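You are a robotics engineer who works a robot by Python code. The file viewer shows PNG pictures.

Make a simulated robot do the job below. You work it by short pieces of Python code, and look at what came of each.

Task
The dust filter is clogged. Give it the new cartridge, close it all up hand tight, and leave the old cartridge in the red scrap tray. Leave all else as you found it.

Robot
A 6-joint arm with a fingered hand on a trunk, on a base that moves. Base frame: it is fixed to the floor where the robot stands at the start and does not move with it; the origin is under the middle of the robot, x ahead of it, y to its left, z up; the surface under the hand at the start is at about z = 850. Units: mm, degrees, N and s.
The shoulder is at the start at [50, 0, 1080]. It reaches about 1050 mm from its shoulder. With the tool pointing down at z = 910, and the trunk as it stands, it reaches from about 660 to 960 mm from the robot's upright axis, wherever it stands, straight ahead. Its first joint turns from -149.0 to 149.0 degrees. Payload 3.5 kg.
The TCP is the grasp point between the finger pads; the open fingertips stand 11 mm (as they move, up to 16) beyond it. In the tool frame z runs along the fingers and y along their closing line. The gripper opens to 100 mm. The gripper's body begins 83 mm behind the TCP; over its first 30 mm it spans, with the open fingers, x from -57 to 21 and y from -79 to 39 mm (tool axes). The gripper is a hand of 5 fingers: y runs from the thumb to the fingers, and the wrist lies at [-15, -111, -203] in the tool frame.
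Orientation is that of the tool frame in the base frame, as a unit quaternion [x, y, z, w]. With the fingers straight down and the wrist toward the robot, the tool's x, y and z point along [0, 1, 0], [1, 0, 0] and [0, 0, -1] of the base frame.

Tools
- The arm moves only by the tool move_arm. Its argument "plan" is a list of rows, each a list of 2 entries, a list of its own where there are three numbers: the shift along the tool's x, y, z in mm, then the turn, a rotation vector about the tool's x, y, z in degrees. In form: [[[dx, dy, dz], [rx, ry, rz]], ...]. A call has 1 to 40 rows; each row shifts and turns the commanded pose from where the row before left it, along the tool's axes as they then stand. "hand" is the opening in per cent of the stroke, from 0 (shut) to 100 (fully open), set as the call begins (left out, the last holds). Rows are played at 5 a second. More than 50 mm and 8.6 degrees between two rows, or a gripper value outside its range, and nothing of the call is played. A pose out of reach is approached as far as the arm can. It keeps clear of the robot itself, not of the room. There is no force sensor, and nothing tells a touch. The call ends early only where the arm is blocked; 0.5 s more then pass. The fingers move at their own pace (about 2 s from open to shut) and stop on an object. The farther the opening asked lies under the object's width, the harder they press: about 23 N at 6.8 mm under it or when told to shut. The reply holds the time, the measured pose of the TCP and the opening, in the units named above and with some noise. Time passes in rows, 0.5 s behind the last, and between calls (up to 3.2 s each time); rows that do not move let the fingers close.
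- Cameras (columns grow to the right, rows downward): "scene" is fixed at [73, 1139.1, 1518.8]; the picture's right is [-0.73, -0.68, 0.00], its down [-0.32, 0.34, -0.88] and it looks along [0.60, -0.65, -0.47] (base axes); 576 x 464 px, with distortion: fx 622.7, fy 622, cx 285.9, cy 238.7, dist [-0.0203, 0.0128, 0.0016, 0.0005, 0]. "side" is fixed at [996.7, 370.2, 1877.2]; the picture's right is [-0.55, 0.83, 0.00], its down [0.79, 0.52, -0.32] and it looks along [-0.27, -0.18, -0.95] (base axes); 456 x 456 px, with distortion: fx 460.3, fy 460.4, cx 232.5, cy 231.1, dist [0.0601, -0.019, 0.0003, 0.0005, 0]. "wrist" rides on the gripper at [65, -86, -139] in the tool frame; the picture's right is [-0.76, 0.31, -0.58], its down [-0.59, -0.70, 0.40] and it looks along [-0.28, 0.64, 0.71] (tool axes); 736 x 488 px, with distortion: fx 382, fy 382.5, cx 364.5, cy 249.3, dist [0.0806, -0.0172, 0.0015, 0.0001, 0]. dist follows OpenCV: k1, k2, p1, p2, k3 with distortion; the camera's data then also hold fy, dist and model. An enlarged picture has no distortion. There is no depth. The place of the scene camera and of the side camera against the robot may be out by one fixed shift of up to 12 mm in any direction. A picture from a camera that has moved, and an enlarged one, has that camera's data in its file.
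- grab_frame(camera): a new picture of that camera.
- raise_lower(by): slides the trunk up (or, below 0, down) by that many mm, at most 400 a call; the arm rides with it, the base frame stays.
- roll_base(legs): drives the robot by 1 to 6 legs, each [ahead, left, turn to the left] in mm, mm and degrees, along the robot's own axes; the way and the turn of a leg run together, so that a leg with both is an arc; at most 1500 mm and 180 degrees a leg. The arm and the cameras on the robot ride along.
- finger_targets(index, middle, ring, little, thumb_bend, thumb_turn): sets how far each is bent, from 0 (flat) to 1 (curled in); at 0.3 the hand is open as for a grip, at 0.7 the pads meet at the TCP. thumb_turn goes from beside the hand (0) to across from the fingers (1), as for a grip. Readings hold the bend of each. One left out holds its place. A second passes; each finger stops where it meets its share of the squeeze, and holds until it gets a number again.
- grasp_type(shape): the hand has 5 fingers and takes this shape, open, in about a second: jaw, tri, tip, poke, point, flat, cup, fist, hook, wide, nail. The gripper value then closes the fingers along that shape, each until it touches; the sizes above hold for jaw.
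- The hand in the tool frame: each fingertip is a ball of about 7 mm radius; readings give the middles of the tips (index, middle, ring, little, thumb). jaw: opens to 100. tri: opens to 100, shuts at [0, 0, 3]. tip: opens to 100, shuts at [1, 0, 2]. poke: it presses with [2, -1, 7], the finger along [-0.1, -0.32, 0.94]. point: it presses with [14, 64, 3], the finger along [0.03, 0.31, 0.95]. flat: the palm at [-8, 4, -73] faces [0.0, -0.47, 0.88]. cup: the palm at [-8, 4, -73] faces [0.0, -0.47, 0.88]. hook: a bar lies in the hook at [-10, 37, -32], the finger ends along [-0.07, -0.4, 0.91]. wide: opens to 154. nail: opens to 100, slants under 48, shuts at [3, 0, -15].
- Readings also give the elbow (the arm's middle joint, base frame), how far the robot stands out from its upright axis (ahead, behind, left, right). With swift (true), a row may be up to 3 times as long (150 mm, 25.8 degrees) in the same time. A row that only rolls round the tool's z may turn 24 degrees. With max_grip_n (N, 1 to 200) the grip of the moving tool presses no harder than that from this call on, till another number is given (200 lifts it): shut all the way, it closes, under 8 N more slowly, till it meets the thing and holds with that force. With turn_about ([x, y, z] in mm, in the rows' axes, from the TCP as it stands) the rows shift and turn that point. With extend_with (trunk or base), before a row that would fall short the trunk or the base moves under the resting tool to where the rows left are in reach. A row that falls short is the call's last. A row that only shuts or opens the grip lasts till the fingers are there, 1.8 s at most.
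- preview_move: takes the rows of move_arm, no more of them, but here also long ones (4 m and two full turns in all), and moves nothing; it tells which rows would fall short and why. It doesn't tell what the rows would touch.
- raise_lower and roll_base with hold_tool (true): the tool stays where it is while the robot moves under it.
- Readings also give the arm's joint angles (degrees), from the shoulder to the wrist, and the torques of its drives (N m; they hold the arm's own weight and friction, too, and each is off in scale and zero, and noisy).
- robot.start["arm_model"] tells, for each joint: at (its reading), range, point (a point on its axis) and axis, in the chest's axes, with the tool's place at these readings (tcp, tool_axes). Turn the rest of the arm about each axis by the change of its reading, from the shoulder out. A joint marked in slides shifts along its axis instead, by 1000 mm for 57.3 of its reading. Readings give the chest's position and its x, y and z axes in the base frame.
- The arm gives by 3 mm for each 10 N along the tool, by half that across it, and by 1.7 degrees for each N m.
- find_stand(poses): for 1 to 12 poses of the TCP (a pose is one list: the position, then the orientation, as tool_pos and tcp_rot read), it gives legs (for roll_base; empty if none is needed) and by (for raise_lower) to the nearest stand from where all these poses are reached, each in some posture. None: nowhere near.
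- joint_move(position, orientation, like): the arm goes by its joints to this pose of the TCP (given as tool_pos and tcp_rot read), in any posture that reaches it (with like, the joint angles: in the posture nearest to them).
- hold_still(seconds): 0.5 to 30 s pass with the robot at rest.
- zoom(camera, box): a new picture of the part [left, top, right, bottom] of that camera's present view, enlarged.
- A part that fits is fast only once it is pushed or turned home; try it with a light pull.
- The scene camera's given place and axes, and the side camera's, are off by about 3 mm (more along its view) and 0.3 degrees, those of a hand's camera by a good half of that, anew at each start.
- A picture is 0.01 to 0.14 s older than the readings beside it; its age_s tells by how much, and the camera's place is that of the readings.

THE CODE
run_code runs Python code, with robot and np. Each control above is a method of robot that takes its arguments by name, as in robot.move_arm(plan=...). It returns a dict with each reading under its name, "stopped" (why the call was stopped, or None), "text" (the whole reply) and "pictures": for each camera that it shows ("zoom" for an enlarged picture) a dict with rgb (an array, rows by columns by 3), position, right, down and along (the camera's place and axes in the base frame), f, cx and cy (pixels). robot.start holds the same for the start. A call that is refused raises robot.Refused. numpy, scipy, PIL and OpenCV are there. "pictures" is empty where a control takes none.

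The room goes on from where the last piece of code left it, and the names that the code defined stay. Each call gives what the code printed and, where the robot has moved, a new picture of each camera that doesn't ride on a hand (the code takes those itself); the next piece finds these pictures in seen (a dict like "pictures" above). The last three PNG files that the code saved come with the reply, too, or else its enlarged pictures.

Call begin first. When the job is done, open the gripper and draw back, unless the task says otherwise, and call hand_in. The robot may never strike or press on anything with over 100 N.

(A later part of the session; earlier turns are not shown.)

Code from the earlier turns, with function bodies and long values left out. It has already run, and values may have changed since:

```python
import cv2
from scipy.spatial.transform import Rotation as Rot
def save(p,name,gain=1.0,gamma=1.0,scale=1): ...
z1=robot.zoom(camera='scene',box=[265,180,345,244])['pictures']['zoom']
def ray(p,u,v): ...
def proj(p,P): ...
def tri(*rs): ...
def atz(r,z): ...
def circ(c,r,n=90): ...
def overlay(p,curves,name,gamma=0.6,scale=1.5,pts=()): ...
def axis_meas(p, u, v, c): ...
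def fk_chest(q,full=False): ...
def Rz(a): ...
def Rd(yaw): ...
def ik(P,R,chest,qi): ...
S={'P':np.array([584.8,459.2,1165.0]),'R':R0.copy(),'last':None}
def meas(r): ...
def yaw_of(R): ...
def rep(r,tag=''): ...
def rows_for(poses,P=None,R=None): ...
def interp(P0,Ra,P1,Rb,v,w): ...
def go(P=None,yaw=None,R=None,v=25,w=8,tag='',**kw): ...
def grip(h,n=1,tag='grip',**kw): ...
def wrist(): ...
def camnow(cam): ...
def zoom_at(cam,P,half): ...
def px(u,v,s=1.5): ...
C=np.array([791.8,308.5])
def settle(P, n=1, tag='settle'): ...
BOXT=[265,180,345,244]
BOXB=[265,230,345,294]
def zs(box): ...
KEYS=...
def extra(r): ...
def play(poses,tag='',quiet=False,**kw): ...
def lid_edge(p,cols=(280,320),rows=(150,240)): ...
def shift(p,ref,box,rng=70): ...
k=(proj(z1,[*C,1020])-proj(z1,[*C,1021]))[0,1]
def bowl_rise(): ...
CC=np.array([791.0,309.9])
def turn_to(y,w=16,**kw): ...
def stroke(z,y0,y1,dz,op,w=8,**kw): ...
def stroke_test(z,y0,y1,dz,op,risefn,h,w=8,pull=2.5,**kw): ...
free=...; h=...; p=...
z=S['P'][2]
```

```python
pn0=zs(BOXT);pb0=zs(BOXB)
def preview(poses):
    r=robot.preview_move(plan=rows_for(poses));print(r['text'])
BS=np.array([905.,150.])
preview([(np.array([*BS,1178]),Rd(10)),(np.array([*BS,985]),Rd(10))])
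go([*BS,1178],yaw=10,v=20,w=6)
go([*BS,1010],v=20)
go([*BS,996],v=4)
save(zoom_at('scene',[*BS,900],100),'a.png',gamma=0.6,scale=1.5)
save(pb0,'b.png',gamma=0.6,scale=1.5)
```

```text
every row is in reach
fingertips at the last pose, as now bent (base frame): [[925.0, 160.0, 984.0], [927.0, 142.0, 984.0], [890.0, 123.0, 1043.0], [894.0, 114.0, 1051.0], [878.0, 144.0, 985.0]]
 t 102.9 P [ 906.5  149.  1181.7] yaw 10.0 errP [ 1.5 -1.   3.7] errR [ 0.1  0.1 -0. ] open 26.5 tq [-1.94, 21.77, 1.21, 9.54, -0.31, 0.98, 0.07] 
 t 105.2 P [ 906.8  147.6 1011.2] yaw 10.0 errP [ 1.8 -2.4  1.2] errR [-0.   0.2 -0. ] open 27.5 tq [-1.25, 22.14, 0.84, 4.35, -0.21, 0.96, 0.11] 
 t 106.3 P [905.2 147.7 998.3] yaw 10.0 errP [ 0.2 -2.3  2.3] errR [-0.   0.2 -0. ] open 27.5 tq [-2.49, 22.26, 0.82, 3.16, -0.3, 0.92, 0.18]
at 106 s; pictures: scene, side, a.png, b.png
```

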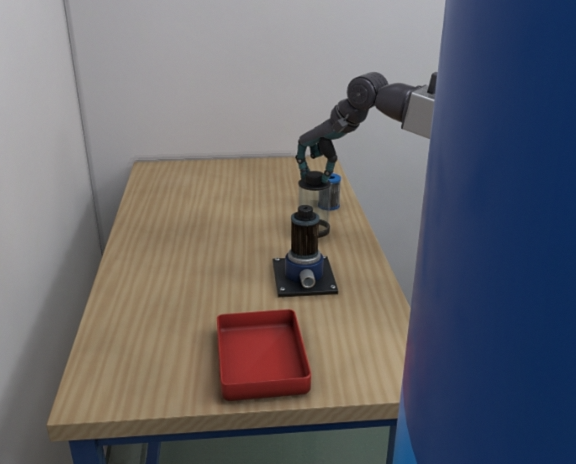

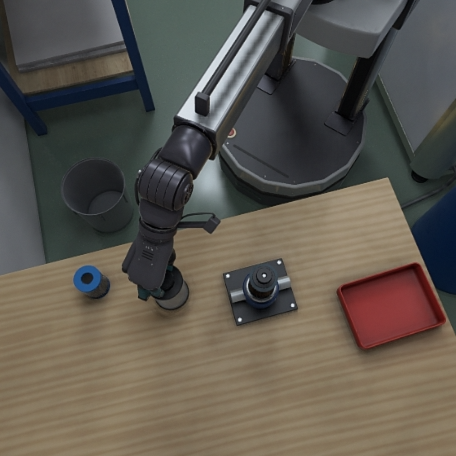

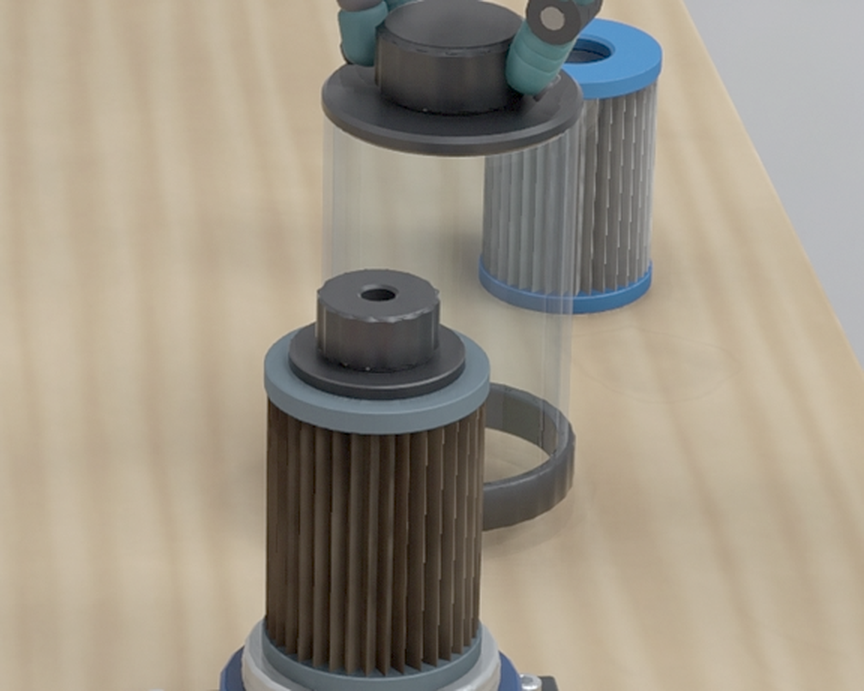

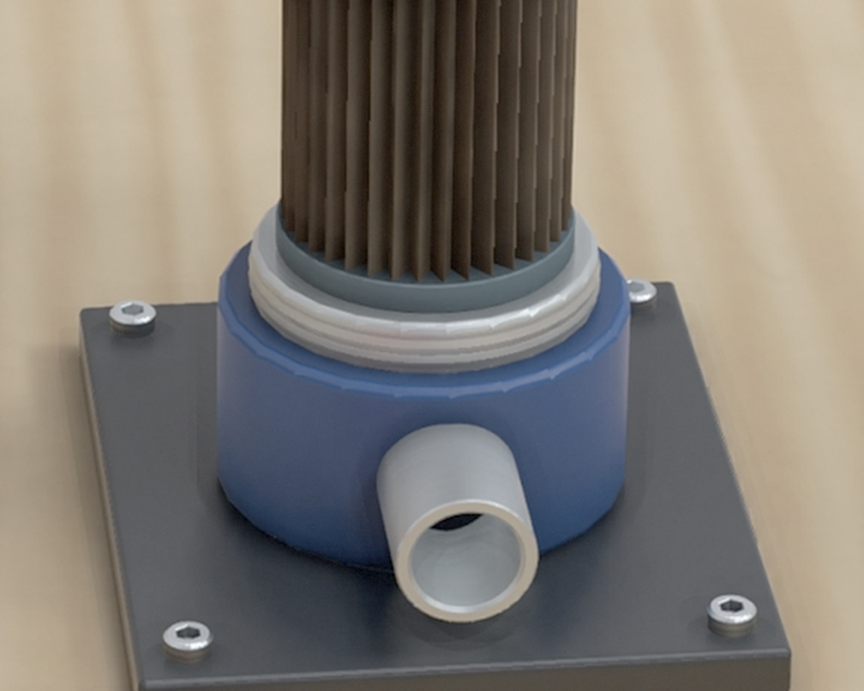

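```python
def track(p,ref,box,rng=40):
    a=cv2.cvtColor(ref['rgb'],cv2.COLOR_RGB2GRAY).astype(np.float32);b=cv2.cvtColor(p['rgb'],cv2.COLOR_RGB2GRAY).astype(np.float32)
    l,t,r_,bt=box;T=a[t:bt,l:r_];t0=max(0,t-rng);l0=max(0,l-rng)
    m=cv2.matchTemplate(b[t0:bt+rng,l0:r_+rng],T,cv2.TM_CCOEFF_NORMED);j,i=np.unravel_index(m.argmax(),m.shape)
    sy=sx=0
    if 0<j<m.shape[0]-1: sy=0.5*(m[j-1,i]-m[j+1,i])/(m[j-1,i]-2*m[j,i]+m[j+1,i])
    if 0<i<m.shape[1]-1: sx=0.5*(m[j,i-1]-m[j,i+1])/(m[j,i-1]-2*m[j,i]+m[j,i+1])
    return np.array([l0+i+sx-l,t0+j+sy-t,float(m.max())])
ref=zoom_at('scene',[*BS,900],100)
for z in (992,990,988,986,984,982):
    r=go([*BS,z],v=2)
    p=zoom_at('scene',[*BS,900],100);print('    ring',track(p,ref,(335,315,392,358)),'lid',track(p,ref,(212,70,330,112)))
    if r['joint torques'][1]<18.5: break
save(p,'a.png',gamma=0.6,scale=1.5)
```

```text
t 107.2 P [904.1 147.3 994.2] yaw 10.0 errP [-0.9 -2.7  2.2] errR [-0.   0.2 -0. ] open 27.3 tq [-1.62, 21.55, 0.94, 3.3, -0.3, 0.96, 0.14] 
    ring [1.85 7.9  0.99] lid [1.72 8.28 0.99]
 t 107.7 P [904.9 147.9 992.1] yaw 10.0 errP [-0.1 -2.1  2.1] errR [-0.   0.2 -0. ] open 27.4 tq [-1.7, 21.69, 0.63, 3.48, -0.29, 1.01, 0.15] 
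    ring [ 1.17 12.95  0.98] lid [ 1.46 13.66  0.99]
 t 108.3 P [905.8 149.3 990.6] yaw 10.0 errP [ 0.8 -0.7  2.6] errR [-0.   0.2 -0. ] open 27.4 tq [-1.66, 22.24, 0.75, 3.49, -0.21, 0.89, 0.16] 
    ring [-0.07 16.86  0.96] lid [-0.08 17.88  1.  ]
 t 108.8 P [905.6 148.6 988.4] yaw 10.0 errP [ 0.6 -1.4  2.4] errR [-0.   0.2 -0. ] open 27.4 tq [-1.54, 21.47, 0.8, 3.63, -0.22, 0.99, 0.11] 
    ring [ 2.97 19.89  0.95] lid [ 1.79 21.67  0.99]
 t 109.2 P [905.  148.7 987.6] yaw 10.0 errP [ 0.  -1.3  3.6] errR [ 0.  0. -0.] open 27.4 tq [-1.61, 19.68, 0.76, 3.33, -0.32, 0.82, 0.11] 
    ring [ 4.81 21.12  0.96] lid [ 2.59 23.99  0.99]
 t 109.6 P [904.9 148.8 987.4] yaw 10.0 errP [-0.1 -1.2  5.4] errR [ 0.  0. -0.] open 27.4 tq [-1.74, 16.74, 0.94, 3.72, -0.34, 0.66, 0.09] 
    ring [ 5.23 21.3   0.96] lid [ 2.3  24.12  0.99]
at 110 s; pictures: scene, side, a.png
```

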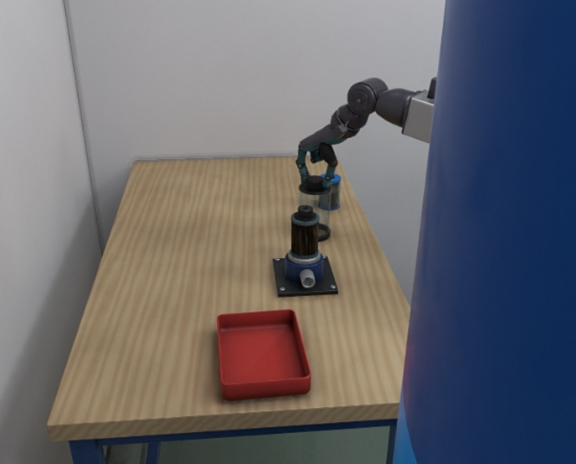

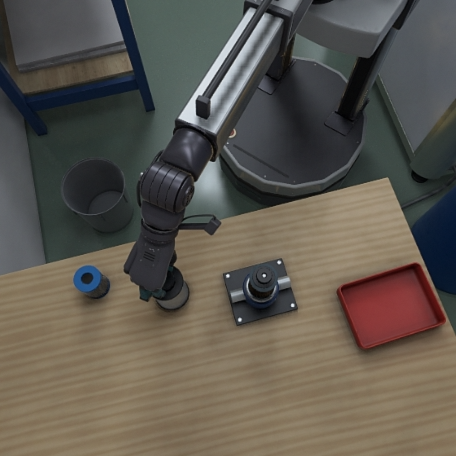

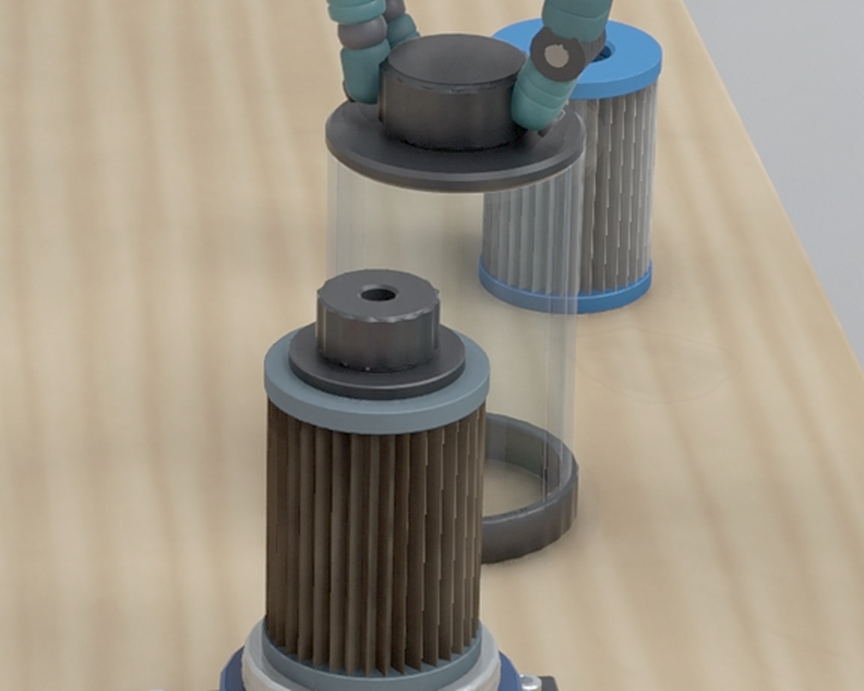

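```python
go([*BS,984.5]);grip(70,n=3)
go([*BS,1080],v=15)
pB=zoom_at('wrist',[*BS,960],70)
go([*CC,1080],yaw=21)
V=[]
for y,nm in ((75,'a'),(15,'b'),(-50,'c')):
    turn_to(y);robot.hold_still(seconds=0.5)
    p=zoom_at('wrist',[*C,1000],45);V.append(p)
    overlay(p,[circ([*C,1008],15),circ([*C,1008],4.5),circ([*C,989],28)],nm+'.png')
print(axis_meas(pn0,*px(434,299),(789.5,307.3)),axis_meas(pn0,*px(408,299),(789.5,307.3)),axis_meas(pn0,*px(461,299),(789.5,307.3)))
```

```text
t 110.3 P [905.4 148.2 987.7] yaw 10.0 errP [ 0.4 -1.8  3.2] errR [-0.   0.2 -0. ] open 27.4 tq [-1.04, 19.89, 1.11, 3.48, -0.37, 0.62, 0.02] 
grip t 112.2 P [906.  149.2 986. ] yaw 10.0 errP [ 1.  -0.8  1.5] errR [-0.   0.2 -0. ] open 70.9 tq [-2.04, 20.67, 1.2, 2.91, -0.25, 0.75, 0.14] 
 t 114.1 P [ 905.   149.2 1082.1] yaw 10.0 errP [ 0.  -0.8  2.1] errR [-0.   0.2 -0. ] open 70.9 tq [-1.9, 19.97, 1.0, 6.24, -0.28, 0.73, 0.09] 
 t 116.1 P [ 790.9  308.8 1081.2] yaw 20.9 errP [-0.1 -1.1  1.2] errR [-0.1 -0.2 -0.1] open 70.9 tq [-1.68, 18.0, 0.99, 7.31, -0.23, 0.84, 0.1] 
 t 117.3 P [ 791.4  308.9 1081.1] yaw 74.9 errP [ 0.4 -1.   1.1] errR [-0.1  0.1 -0.1] open 70.9 tq [-1.32, 19.62, 0.84, 6.51, 0.44, 0.24, 0.12] 
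 t 119.1 P [ 791.4  308.9 1081.1] yaw 15.0 errP [ 0.4 -1.   1.1] errR [ 0.1 -0.2 -0. ] open 70.9 tq [-1.41, 19.04, 0.69, 6.81, -0.25, 0.69, 0.19] 
 t 120.9 P [ 792.5  308.3 1080.8] yaw -50.0 errP [ 1.5 -1.6  0.8] errR [-0.1 -0.  -0. ] open 70.9 tq [-1.96, 19.43, 0.88, 4.64, -1.1, 0.17, 0.11] 
(np.float64(1007.8150294232447), array(-1.75)) (np.float64(1007.7534609756541), array(-6.43)) (np.float64(1007.8985756523783), array(3.11))
at 121 s; pictures: scene, side, a.png, b.png, c.png
```

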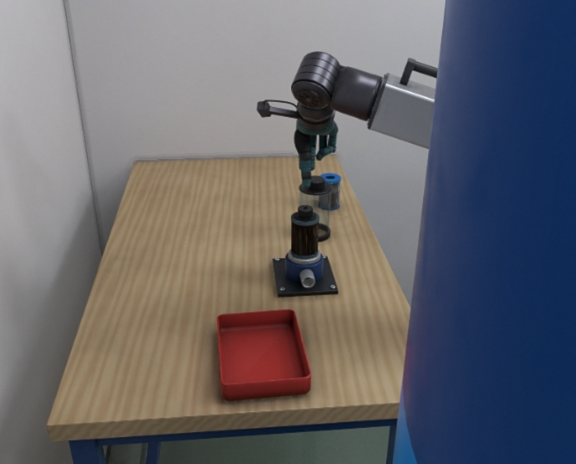

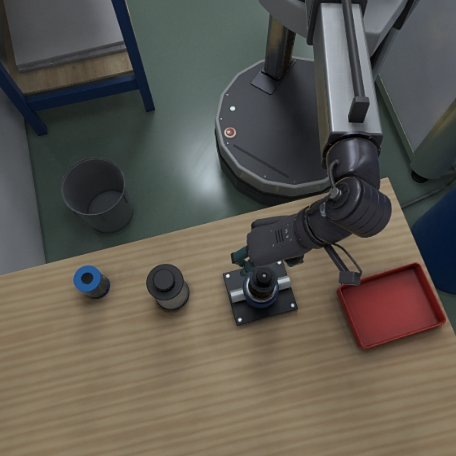

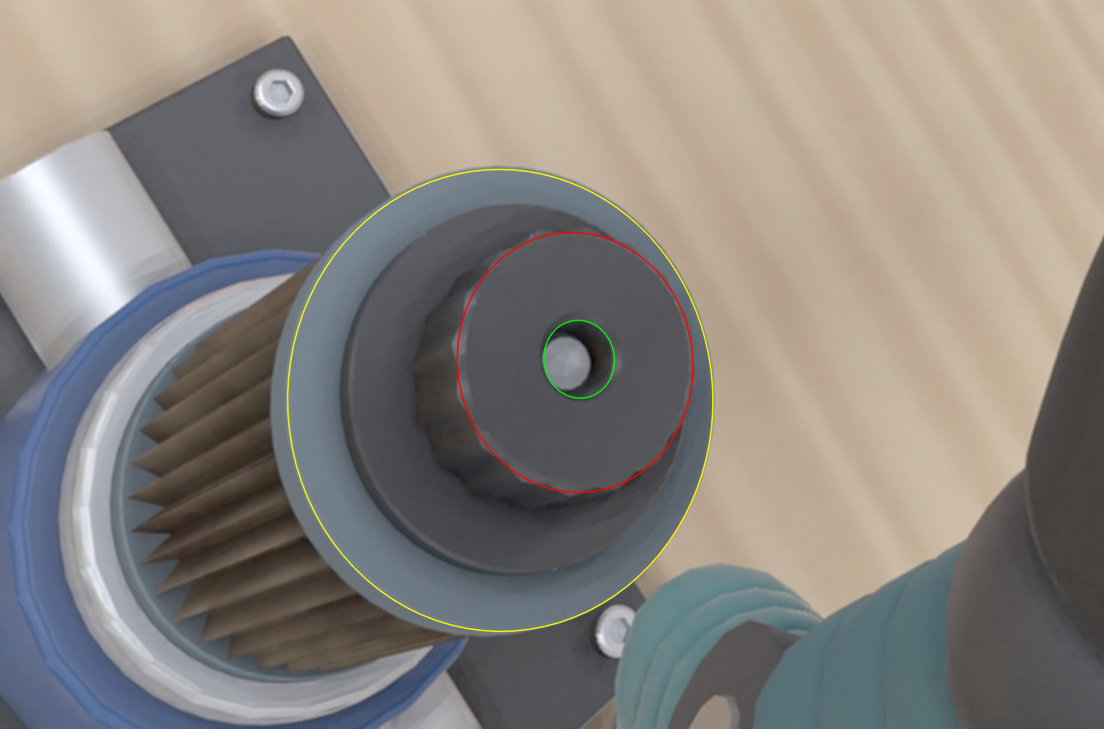

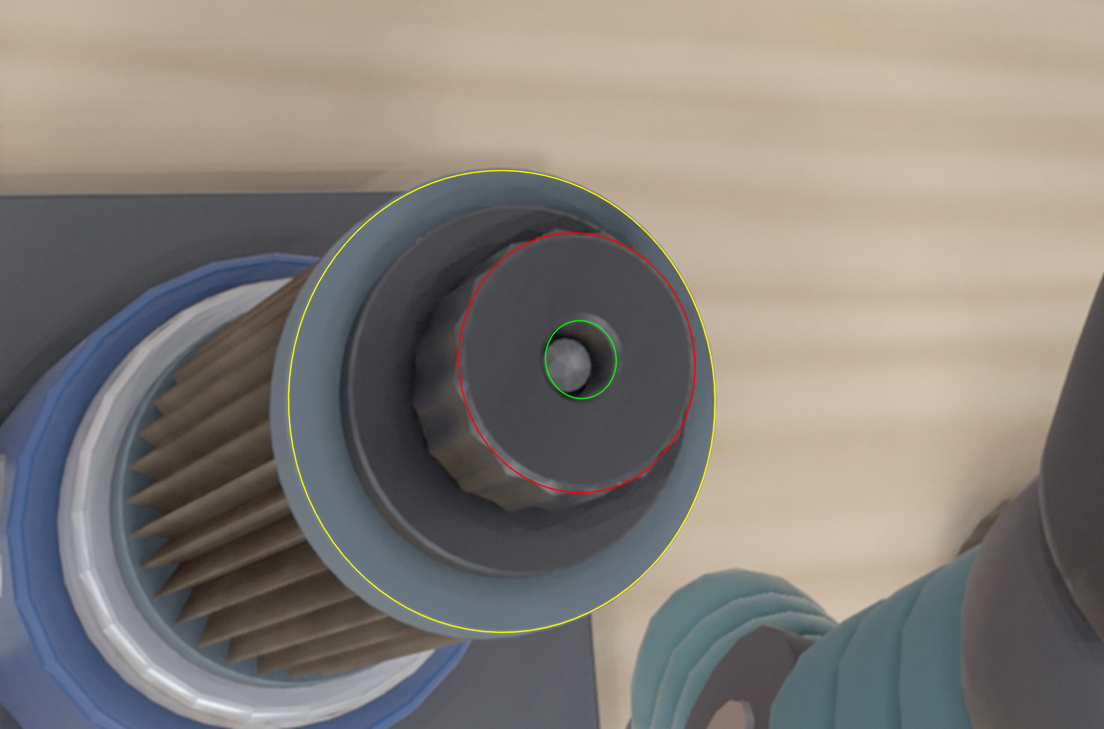

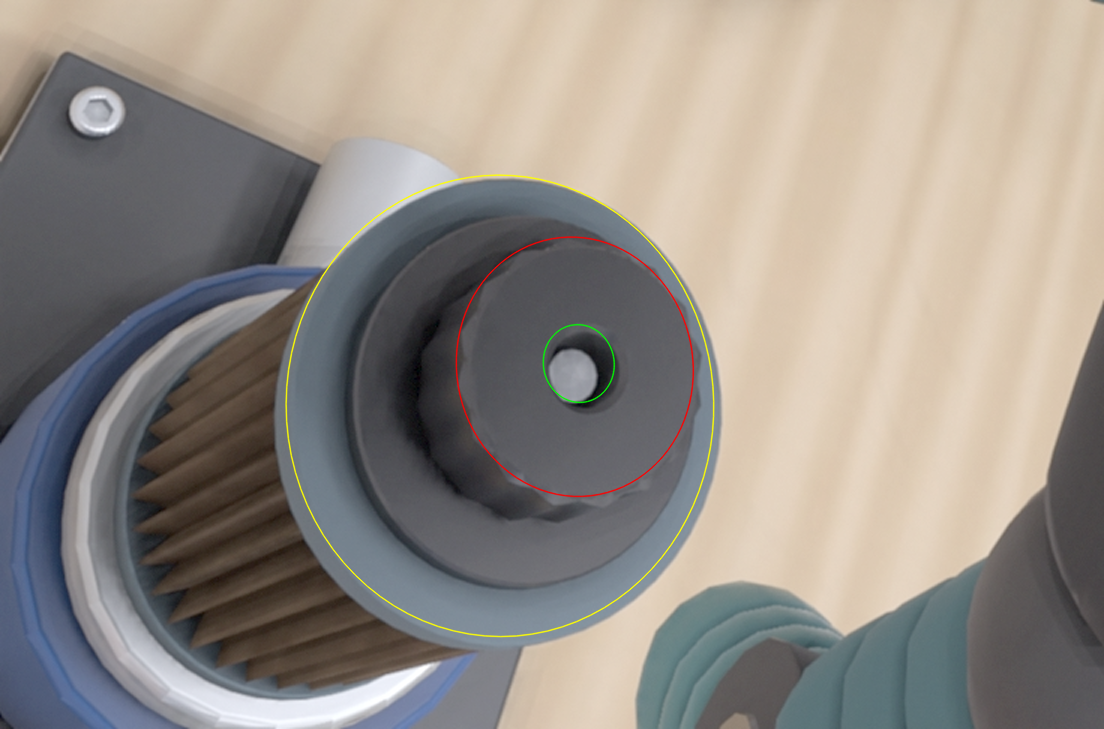

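```python
go([*CC,1020],yaw=-55,v=15,hand=56)
go([*CC,1004],v=5)
r=robot.hold_still(seconds=0.5);rep(r)
save(zs(BOXT),'a.png',gamma=0.55,scale=1.5)
p=zoom_at('wrist',[*C,1000],45);save(p,'b.png',gamma=0.6,scale=1.5)
```

```text
t 122.6 P [ 790.5  309.7 1021.4] yaw -54.8 errP [-0.5 -0.2  1.4] errR [-0.1  0.1  0.2] open 56.0 tq [-1.47, 20.19, 0.88, 4.36, -1.01, 0.15, 0.09] 
 t 123.7 P [ 791.4  309.5 1005.3] yaw -54.8 errP [ 0.4 -0.4  1.3] errR [-0.   0.1  0.2] open 56.1 tq [-1.55, 20.03, 0.86, 3.84, -1.03, 0.13, 0.1] 
 t 124.2 P [ 791.2  309.5 1005.5] yaw -54.8 errP [ 0.2 -0.4  1.5] errR [-0.   0.1  0.2] open 56.1 tq [-1.81, 20.33, 0.96, 4.04, -1.05, 0.05, 0.11]
at 124 s; pictures: scene, side, a.png, b.png
```

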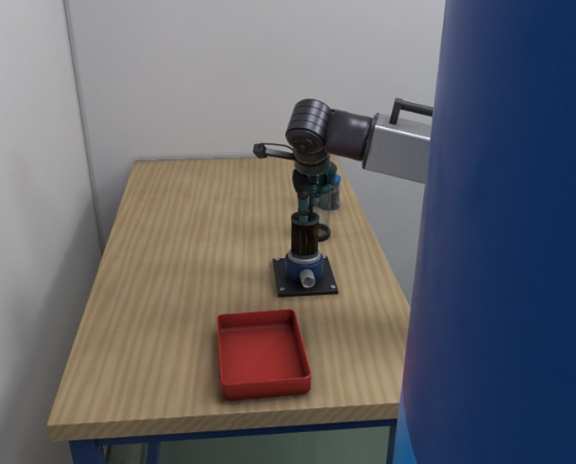

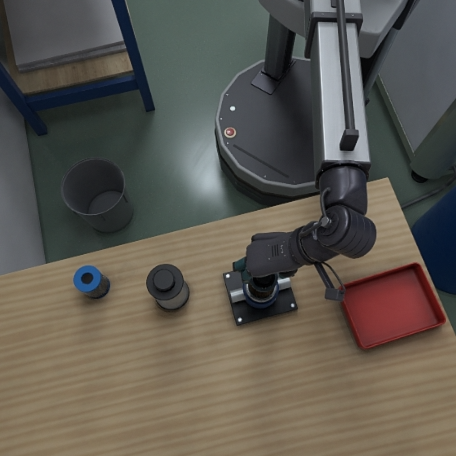

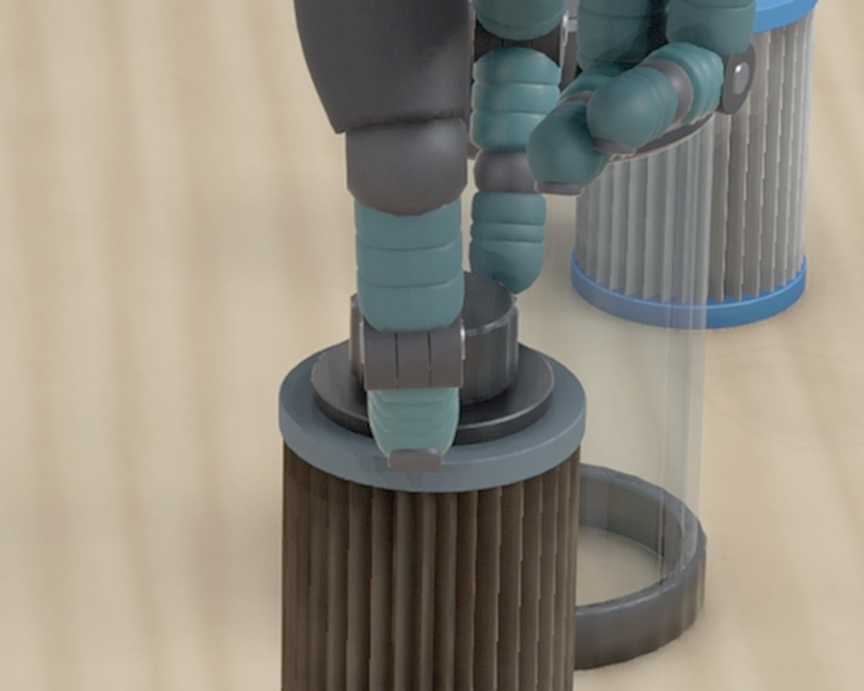

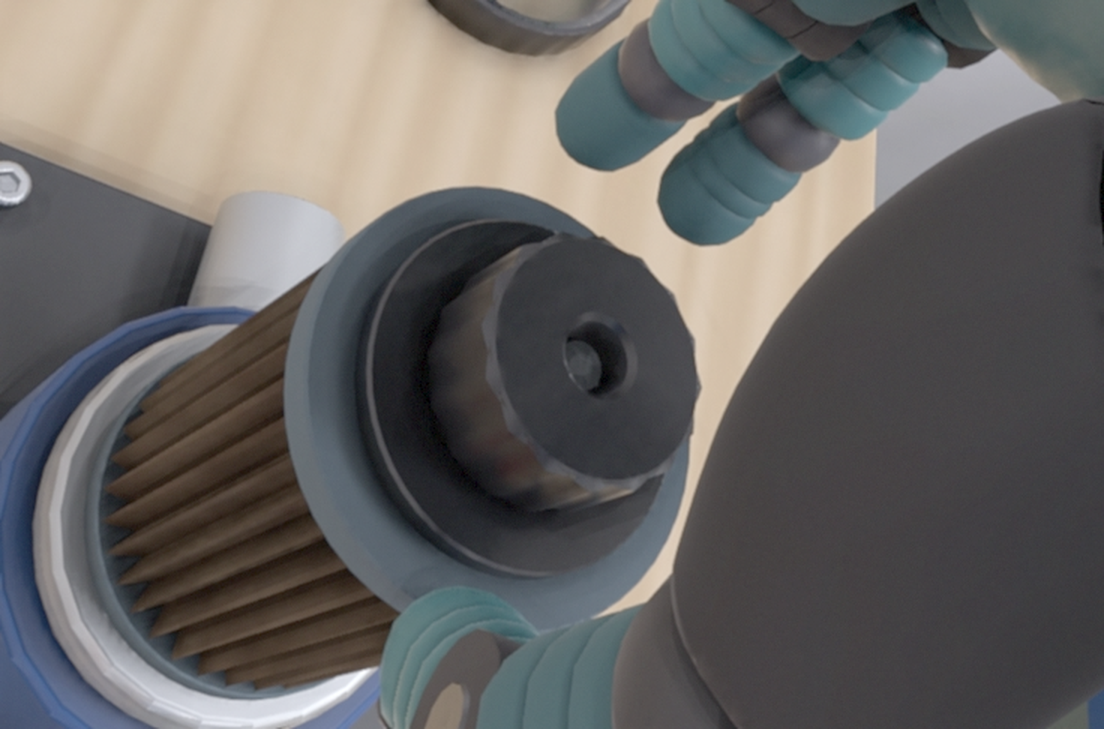

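```python
def tips(r): print('   tips',r['fingertips'][0],r['fingertips'][1],r['fingertips'][4])
r=grip(0,n=3);tips(r)
p=zoom_at('wrist',[*C,1000],45);save(p,'a.png',gamma=0.6,scale=1.5)
for y in (-50,-45,-40,-30):
    r=go(yaw=y,w=2.5);tips(r)
r=go([*CC,1004.5],yaw=78);tips(r)
p=zoom_at('wrist',[*C,1000],45);save(p,'b.png',gamma=0.6,scale=1.5)
grip(54,n=2)
p=zs(BOXT);save(p,'c.png',gamma=0.55,scale=1.5)
print(track(p,pn0,(280,270,345,298)),track(p,pn0,(275,188,320,212)))
```

```text
grip t 127.1 P [ 789.8  308.  1006. ] yaw -54.8 errP [-1.2 -1.9  2. ] errR [-0.1 -0.   0.2] open 17.5 tq [-3.18, 19.29, 0.94, 2.66, -0.61, -0.2, 0.11] 
   tips [10.5, 16.3, 4.1] [-9.8, 14.5, 4.3] [0.1, -19.2, 2.6]
 t 127.9 P [ 789.8  307.7 1006.1] yaw -50.4 errP [-1.2 -2.2  2.1] errR [-0.4 -0.  -0.4] open 17.5 tq [-2.85, 19.43, 0.87, 3.82, -0.63, 0.35, 0.04] 
   tips [10.5, 16.3, 4.1] [-9.8, 14.5, 4.3] [0.9, -19.2, 2.2]
 t 128.5 P [ 790.   307.7 1006.1] yaw -45.6 errP [-1.  -2.2  2.1] errR [-0.2  0.2 -0.6] open 17.4 tq [-3.49, 19.76, 0.84, 5.2, -0.49, 0.56, 0.13] 
   tips [10.5, 16.3, 4.1] [-9.8, 14.5, 4.3] [0.8, -18.6, 2.3]
 t 129.2 P [ 790.   307.8 1006.1] yaw -40.4 errP [-1.  -2.1  2.1] errR [ 0.  -0.1 -0.4] open 17.4 tq [-4.92, 19.28, 0.77, 5.64, -0.05, 0.46, 0.08] 
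   tips [11.6, 16.0, 4.1] [-9.8, 14.5, 4.3] [1.0, -18.9, 1.2]
 t 130.2 P [ 791.1  309.  1006.4] yaw -30.5 errP [ 0.1 -0.9  2.4] errR [-0.3 -0.  -0.5] open 16.7 tq [-3.2, 19.42, 1.03, 5.22, -0.43, 0.76, 0.14] 
   tips [7.9, 15.9, 4.1] [-9.8, 14.5, 4.3] [0.7, -18.2, 2.0]
 t 133.3 P [ 791.7  309.4 1005.2] yaw 77.6 errP [ 0.7 -0.5  0.7] errR [ 0.2 -0.4 -0.4] open 16.2 tq [0.03, 18.28, 0.85, 2.31, -0.15, -0.13, 0.02] 
   tips [7.9, 15.9, 4.1] [-9.8, 14.5, 4.3] [-1.8, -18.9, 2.4]
grip t 135.2 P [ 790.8  308.  1006. ] yaw 77.6 errP [-0.2 -1.9  1.5] errR [ 0.2 -0.1 -0.4] open 54.6 tq [-1.83, 20.18, 0.66, 3.58, 0.37, 0.31, 0.11] 
[-1.52 -1.01  0.87] [ 0.02 -1.67  0.95]
at 135 s; pictures: scene, side, a.png, b.png, c.png
```

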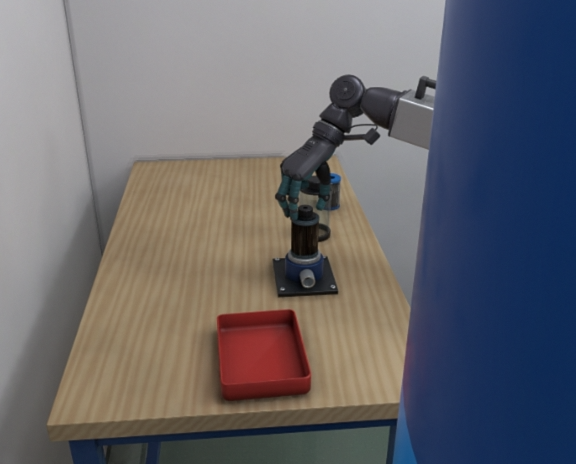

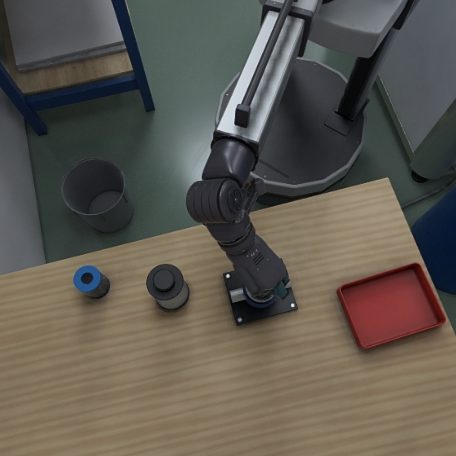

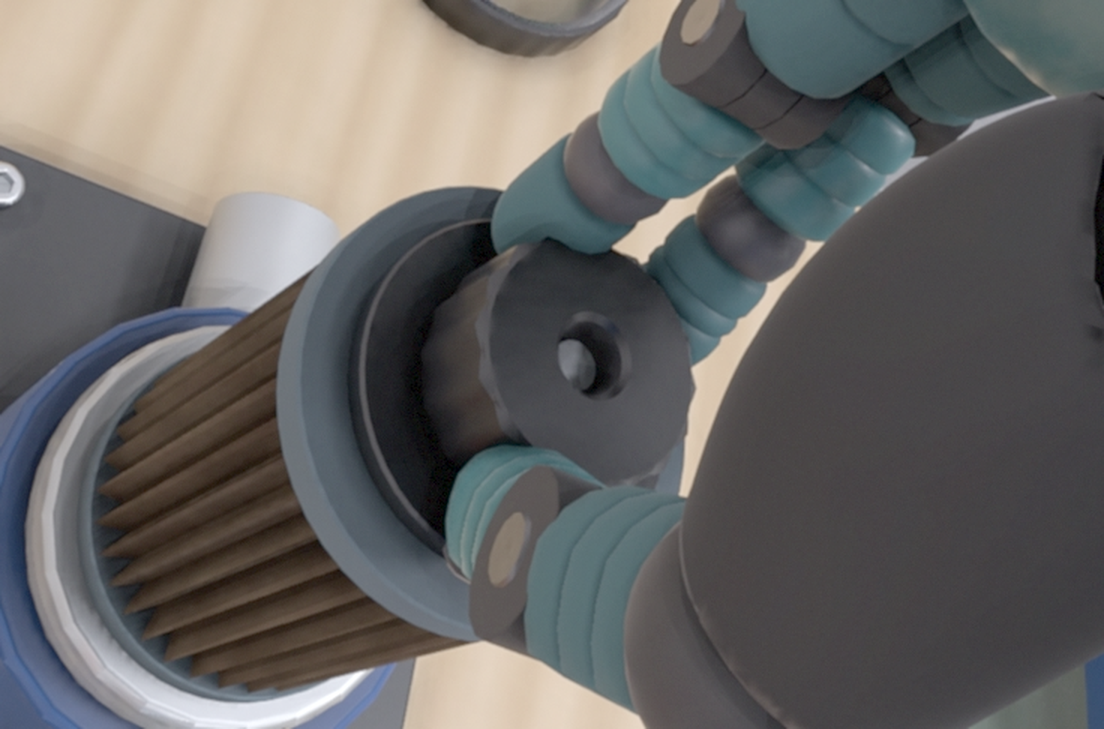

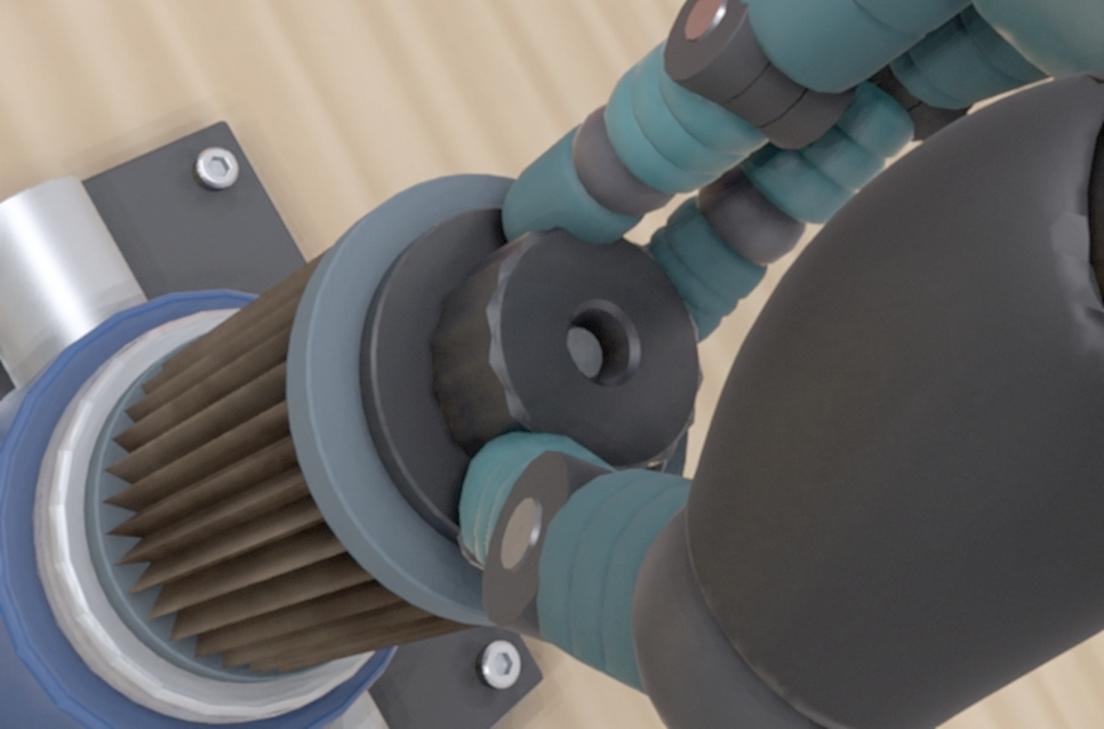

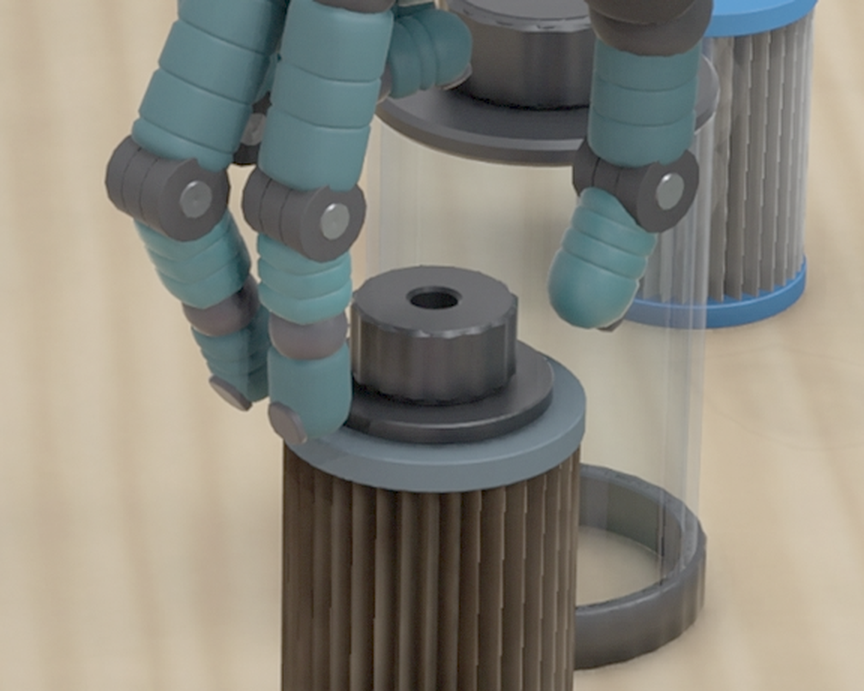

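```python
kn=(proj(pn0,[*C,1008])-proj(pn0,[*C,1009]))[0,1]
def nut_rise():
    p=zs(BOXT);t=track(p,pn0,(270,188,312,212),rng=45);print('nut rise %.2f (dx %.1f score %.2f)'%(-t[1]/kn,t[0]/3.7,t[2]));return -t[1]/kn,p
hn,p=nut_rise()
for i in range(5):
    free,hn,p=stroke_test(1003.5+hn,-55,78,0.5,54,nut_rise,hn,pull=2.5)
    if free: break
print(free)
save(p,'b.png',gamma=0.55,scale=1.5)
```

```text
nut rise 0.49 (dx -0.1 score 0.93)
back t 137.8 P [ 790.6  307.8 1006.4] yaw -55.1 errP [-0.4  -2.1   2.41] errR [-0.   0.1 -0.1] open 54.6 tq [-2.26, 19.82, 0.78, 3.44, -1.14, 0.1, 0.1] 
grip t 140.3 P [ 790.7  307.9 1006.6] yaw -55.1 errP [-0.3  -2.    2.61] errR [-0.1 -0.  -0.1] open 20.8 tq [-2.79, 19.67, 1.14, 4.55, -0.69, 0.25, 0.11] 
turned t 144.1 P [ 791.4  309.  1006.2] yaw 78.1 errP [ 0.4  -0.9   1.71] errR [ 0.1 -0.4  0.1] open 18.7 tq [-1.85, 18.33, 0.77, 1.14, 0.35, -0.3, 0.1] 
    [7.4, 16.8, 3.5] [-10.9, 18.7, 4.0] [-1.4, -19.4, 2.9]
nut rise 0.98 (dx 0.1 score 0.91)
pull t 144.5 P [ 791.4  309.  1006.3] yaw 78.1 errP [ 0.4  -0.9  -0.69] errR [-0.  -0.2  0.1] open 18.9 tq [-1.31, 22.63, 0.59, 2.91, 0.69, 0.07, 0.16] 
nut rise 0.98 (dx 0.1 score 0.91)
nut rise 0.94 (dx 0.0 score 0.94)
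back t 149.6 P [ 791.4  309.4 1006.1] yaw -55.4 errP [ 0.4  -0.5   1.66] errR [ 0.   0.  -0.4] open 54.8 tq [-2.21, 20.57, 1.0, 3.59, -1.2, 0.04, 0.07] 
grip t 152.3 P [ 791.7  307.7 1004.8] yaw -55.4 errP [ 0.7  -2.2   0.36] errR [ 0.   0.  -0.4] open 18.7 tq [-3.24, 18.78, 0.62, 0.92, -0.63, -0.61, -0.05] 
turned t 156.1 P [ 790.   309.7 1005.3] yaw 77.7 errP [-1.   -0.2   0.36] errR [ 0.2 -0.5 -0.3] open 16.5 tq [0.38, 18.91, 0.74, 2.44, -0.16, -0.04, 0.07] 
    [9.6, 14.0, 3.9] [-8.5, 19.9, 4.4] [-4.1, -20.3, 3.8]
nut rise 1.50 (dx 0.9 score 0.75)
pull t 156.8 P [ 790.1  309.6 1005.4] yaw 77.7 errP [-0.9  -0.3  -2.04] errR [-0.  -0.1 -0.3] open 16.5 tq [1.39, 23.27, 1.03, 4.15, 0.09, 0.18, 0.01] 
nut rise 1.51 (dx 0.8 score 0.75)
nut rise 1.42 (dx -0.0 score 0.94)
back t 161.0 P [ 792.2  306.8 1006. ] yaw -55.2 errP [ 1.2  -3.1   1.08] errR [-0.2 -0.2 -0.2] open 55.4 tq [-2.28, 19.77, 0.68, 3.74, -1.11, 0.04, 0.1] 
grip t 163.1 P [ 791.7  308.7 1005.3] yaw -55.2 errP [ 0.7  -1.2   0.38] errR [-0.4  0.  -0.2] open 20.9 tq [-3.99, 18.8, 0.87, 2.43, -0.25, -0.29, 0.06] 
turned t 166.9 P [ 791.9  310.5 1007.3] yaw 77.7 errP [0.9  0.6  1.88] errR [ 0.2 -0.  -0.3] open 18.8 tq [-1.54, 17.14, 0.82, 1.65, -0.06, -0.22, 0.1] 
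    [9.0, 15.7, 3.6] [-10.1, 19.1, 3.7] [-1.2, -21.3, 2.6]
nut rise 1.90 (dx 0.2 score 0.84)
pull t 167.3 P [ 791.8  310.4 1007.4] yaw 77.7 errP [ 0.8   0.5  -0.52] errR [ 0.2 -0.  -0.3] open 18.6 tq [-0.01, 20.97, 0.93, 0.93, 0.09, -0.45, 0.13] 
nut rise 1.90 (dx 0.2 score 0.84)
nut rise 1.87 (dx -0.0 score 0.94)
back t 171.7 P [ 790.5  307.6 1004.1] yaw -55.4 errP [-0.5  -2.3  -1.27] errR [-0.  -0.4 -0.4] open 54.9 tq [-1.09, 19.57, 0.97, 3.19, -1.06, 0.16, 0.16] 
grip t 173.8 P [ 791.2  307.8 1005.6] yaw -55.2 errP [ 0.2  -2.1   0.23] errR [-0.  -0.3 -0.2] open 29.3 tq [-2.33, 18.19, 0.82, 3.54, -0.6, -0.05, 0.08] 
turned t 177.6 P [ 791.5  310.2 1006.7] yaw 77.6 errP [0.5  0.3  0.83] errR [ 0.2 -0.5 -0.4] open 22.1 tq [-1.88, 16.74, 0.65, 0.56, 0.12, -0.39, 0.08] 
    [8.9, 17.0, 4.4] [-8.6, 20.0, 4.1] [-0.6, -20.0, 1.7]
nut rise 2.39 (dx 0.0 score 0.92)
pull t 178.0 P [ 791.5  310.2 1006.7] yaw 77.5 errP [ 0.5   0.3  -1.67] errR [-0.  -0.2 -0.5] open 22.1 tq [-1.79, 21.08, 0.46, 2.3, 0.29, -0.22, 0.19] 
nut rise 2.40 (dx 0.0 score 0.92)
nut rise 2.35 (dx -0.0 score 0.94)
back t 182.2 P [ 791.3  310.2 1004.8] yaw -55.3 errP [ 0.3   0.3  -1.05] errR [ 0.   0.  -0.3] open 54.7 tq [-2.07, 20.11, 0.75, 3.04, -1.06, 0.03, 0.05] 
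grip t 184.3 P [ 790.9  308.6 1006.2] yaw -55.4 errP [-0.1  -1.3   0.35] errR [-0.2 -0.2 -0.4] open 26.8 tq [-2.99, 17.77, 1.01, 3.33, -0.51, 0.01, 0.05] 
turned t 188.1 P [ 792.   307.9 1007.6] yaw 77.5 errP [ 1.   -2.    1.25] errR [ 0.5 -0.5 -0.5] open 22.8 tq [-3.27, 15.21, 1.02, 0.36, 0.19, -0.63, 0.12] 
    [8.3, 18.4, 5.2] [-10.2, 20.0, 4.5] [0.1, -19.0, 2.3]
nut rise 2.83 (dx -0.0 score 0.90)
pull t 188.6 P [ 792.   307.9 1007.6] yaw 77.7 errP [ 1.   -2.   -1.25] errR [ 0.2 -0.3 -0.3] open 22.2 tq [-1.71, 18.97, 0.8, -0.49, 0.33, -0.85, 0.18] 
nut rise 2.83 (dx -0.0 score 0.91)
nut rise 2.79 (dx 0.0 score 0.94)
False
at 190 s; pictures: scene, side, b.png
```

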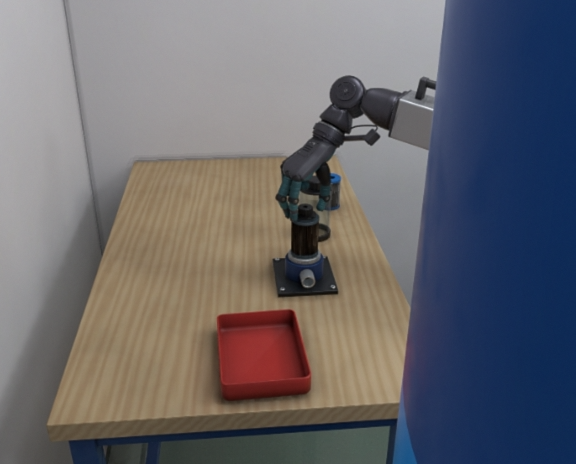

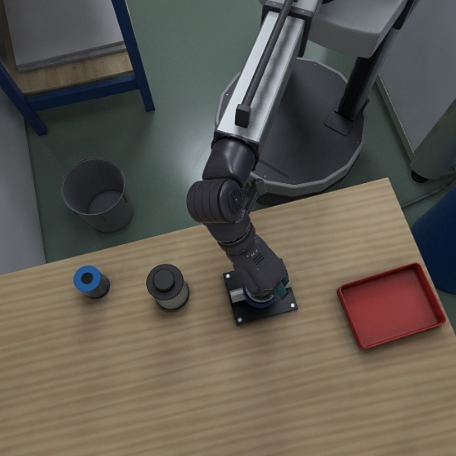

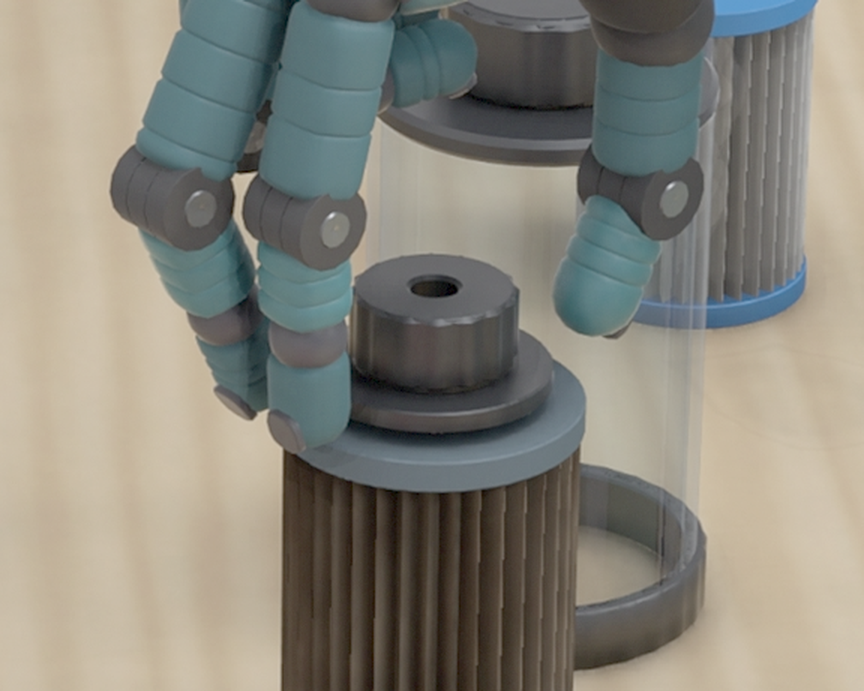

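```python
def sync(rot=True):
    r=robot.hold_still(seconds=0.5);P,R=meas(r);S['P']=P
    if rot: S['R']=R
    return r
def place(P,yaw,tol=0.8,n=3,v=15,w=8,tag='place',**kw):
    P=np.array(P,float)
    r=go(P,yaw=yaw,v=v,w=w,quiet=True,**kw)
    for i in range(n):
        Pm,Rm=meas(r)
        if np.abs(Pm-P).max()<tol and np.degrees(Rot.from_matrix(Rm@Rd(yaw).T).magnitude())<0.45: break
        S['P'],S['R']=Pm,Rm
        r=go(P,yaw=yaw,quiet=True)
    rep(r,tag);return r
def stroke2(z,y0,y1,dz,op,risefn,w=8,pull=2.5,**kw):
    place([*C,z],yaw_of(S['R']).round(),tag='up')
    turn_to(y0,quiet=True);place([*C,z],y0)
    r=grip(0,n=2,**kw)
    r=go(S['P']+[0,0,dz],yaw=y1,w=w,tag='turned');tips(r)
    h1,p=risefn()
    if pull:
        go(S['P']+[0,0,pull],v=1.5,tag='pull')
        h2,p=risefn()
        if h2-h1>0.8: return True,h2,p
        go(S['P']-[0,0,pull],quiet=True)
    grip(op,n=2,quiet=True)
    h3,p=risefn()
    return False,h3,p
for i in range(4):
    free,hn,p=stroke2(1006+hn,-55,78,0.5,54,nut_rise,pull=3)
    if free: break
print(free)
save(p,'b.png',gamma=0.55,scale=1.5)
```

```text
up t 192.7 P [ 791.9  307.2 1009. ] yaw 78.1 errP [ 0.1  -1.3   0.21] errR [-0.  -0.1  0.1] open 54.5 tq [-1.67, 20.23, 0.68, 3.59, 0.37, 0.25, 0.09] 
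place t 195.9 P [ 792.4  309.2 1008.4] yaw -54.9 errP [ 0.6   0.7  -0.39] errR [-0.3  0.   0.1] open 54.5 tq [-1.96, 20.45, 0.99, 3.77, -1.08, 0.01, 0.1] 
grip t 198.4 P [ 792.4  309.5 1008.4] yaw -54.9 errP [ 0.6   1.   -0.39] errR [-0.1  0.1  0.1] open 18.0 tq [-0.8, 20.01, 1.17, 2.97, -1.27, -0.04, 0.08] 
turned t 202.2 P [ 791.5  308.7 1008.9] yaw 77.8 errP [-0.3   0.2  -0.39] errR [ 0.1 -0.2 -0.2] open 18.3 tq [-1.94, 19.89, 1.24, 5.1, 0.27, 0.47, 0.07] 
   tips [7.7, 15.4, 4.6] [-8.6, 15.8, 3.5] [0.0, -19.0, 2.1]
nut rise 3.26 (dx 0.3 score 0.87)
pull t 202.7 P [ 791.   308.4 1009.5] yaw 77.8 errP [-0.8  -0.1  -2.79] errR [-0.  -0.2 -0.2] open 17.0 tq [-1.72, 25.15, 0.71, 7.39, 0.79, 1.07, 0.11] 
nut rise 3.29 (dx 0.3 score 0.89)
nut rise 3.27 (dx 0.0 score 0.95)
up t 205.4 P [ 791.8  309.2 1010. ] yaw 77.8 errP [0.   0.7  0.73] errR [-0.  -0.2 -0.2] open 55.5 tq [-1.96, 19.89, 0.85, 3.9, 0.34, 0.35, 0.11] 
place t 207.9 P [ 792.2  308.7 1008.6] yaw -55.1 errP [ 0.4   0.2  -0.67] errR [-0.1 -0.  -0.1] open 55.4 tq [-1.92, 19.65, 0.97, 3.83, -1.12, -0.02, 0.07] 
grip t 210.4 P [ 791.4  307.1 1007.7] yaw -55.1 errP [-0.4  -1.4  -1.57] errR [-0.2 -0.1 -0.1] open 18.8 tq [-4.24, 20.53, 0.91, 3.6, -0.69, 0.12, 0.05] 
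turned t 214.3 P [ 792.7  310.4 1008.2] yaw 78.0 errP [ 0.9   1.9  -1.57] errR [ 0.   0.2 -0. ] open 15.1 tq [0.44, 18.89, 0.58, 1.42, -0.07, 0.08, 0.13] 
   tips [9.7, 13.4, 4.3] [-10.0, 18.1, 4.1] [-1.4, -21.4, 2.3]
nut rise 3.77 (dx 0.7 score 0.75)
pull t 214.8 P [ 792.7  310.3 1008.3] yaw 78.0 errP [ 0.9   1.8  -4.47] errR [ 0.1  0.3 -0. ] open 15.1 tq [1.02, 24.35, 0.61, 2.57, 0.18, -0.12, 0.16] 
nut rise 3.77 (dx 0.7 score 0.76)
nut rise 3.72 (dx 0.0 score 0.93)
up t 219.1 P [ 792.3  309.  1009. ] yaw 77.8 errP [ 0.5   0.5  -0.72] errR [ 0.2 -0.1 -0.2] open 56.0 tq [-1.82, 19.78, 0.75, 4.01, 0.37, 0.28, 0.13] 
place t 223.5 P [ 791.3  309.  1009.7] yaw -54.8 errP [-0.5   0.5  -0.02] errR [-0.  -0.   0.2] open 56.0 tq [-1.8, 20.44, 0.65, 4.02, -1.07, 0.16, 0.06] 
grip t 226.0 P [ 791.5  308.5 1009.6] yaw -55.0 errP [-0.3   0.   -0.12] errR [-0.1 -0.   0. ] open 16.2 tq [-3.2, 20.57, 1.01, 5.19, -0.61, 0.25, 0.07] 
turned t 229.9 P [ 793.6  308.4 1010.5] yaw 78.1 errP [ 1.8  -0.1   0.28] errR [ 0.1 -0.1  0.1] open 15.7 tq [0.39, 18.68, 0.65, 0.24, -0.28, -0.72, 0.05] 
   tips [10.4, 15.4, 4.0] [-8.8, 14.8, 3.9] [0.2, -19.6, 3.3]
nut rise 4.19 (dx 0.4 score 0.85)
pull t 230.6 P [ 793.8  308.4 1010.9] yaw 78.1 errP [ 2.   -0.1  -2.32] errR [ 0.1 -0.   0.1] open 15.7 tq [0.99, 22.71, 0.71, 1.58, -0.07, -0.33, 0.09] 
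nut rise 4.20 (dx 0.4 score 0.86)
nut rise 4.20 (dx 0.0 score 0.95)
up t 233.2 P [ 791.9  308.2 1010.6] yaw 77.7 errP [ 0.1 -0.3  0.4] errR [-0.2  0.1 -0.3] open 53.5 tq [-1.75, 19.8, 0.66, 3.58, 0.37, 0.28, 0.09] 
place t 237.6 P [ 792.6  308.  1011.3] yaw -54.7 errP [ 0.8 -0.5  1.1] errR [ 0.2 -0.2  0.3] open 53.4 tq [-2.36, 19.47, 0.72, 3.96, -1.13, 0.07, 0.13] 
grip t 239.7 P [ 792.6  308.4 1010.9] yaw -54.7 errP [ 0.8 -0.1  0.7] errR [ 0.2 -0.2  0.3] open 21.2 tq [-1.64, 20.77, 1.07, 3.74, -1.16, 0.2, 0.1] 
turned t 243.5 P [ 793.3  310.4 1011.7] yaw 78.2 errP [1.5 1.9 1. ] errR [ 0.7 -0.3  0.2] open 13.5 tq [0.48, 20.58, 1.31, 1.01, 0.0, -0.18, 0.07] 
   tips [10.7, 14.3, 3.8] [-8.5, 15.0, 4.5] [-0.8, -18.9, 2.1]
nut rise 4.67 (dx 0.7 score 0.79)
pull t 244.0 P [ 793.1  310.3 1012.1] yaw 78.2 errP [ 1.3  1.8 -1.6] errR [ 0.6 -0.2  0.2] open 13.6 tq [-0.71, 24.77, 0.82, 3.04, 0.53, 0.08, 0.22] 
nut rise 4.71 (dx 0.7 score 0.78)
nut rise 4.68 (dx 0.0 score 0.94)
False
at 246 s; pictures: scene, side, b.png
```

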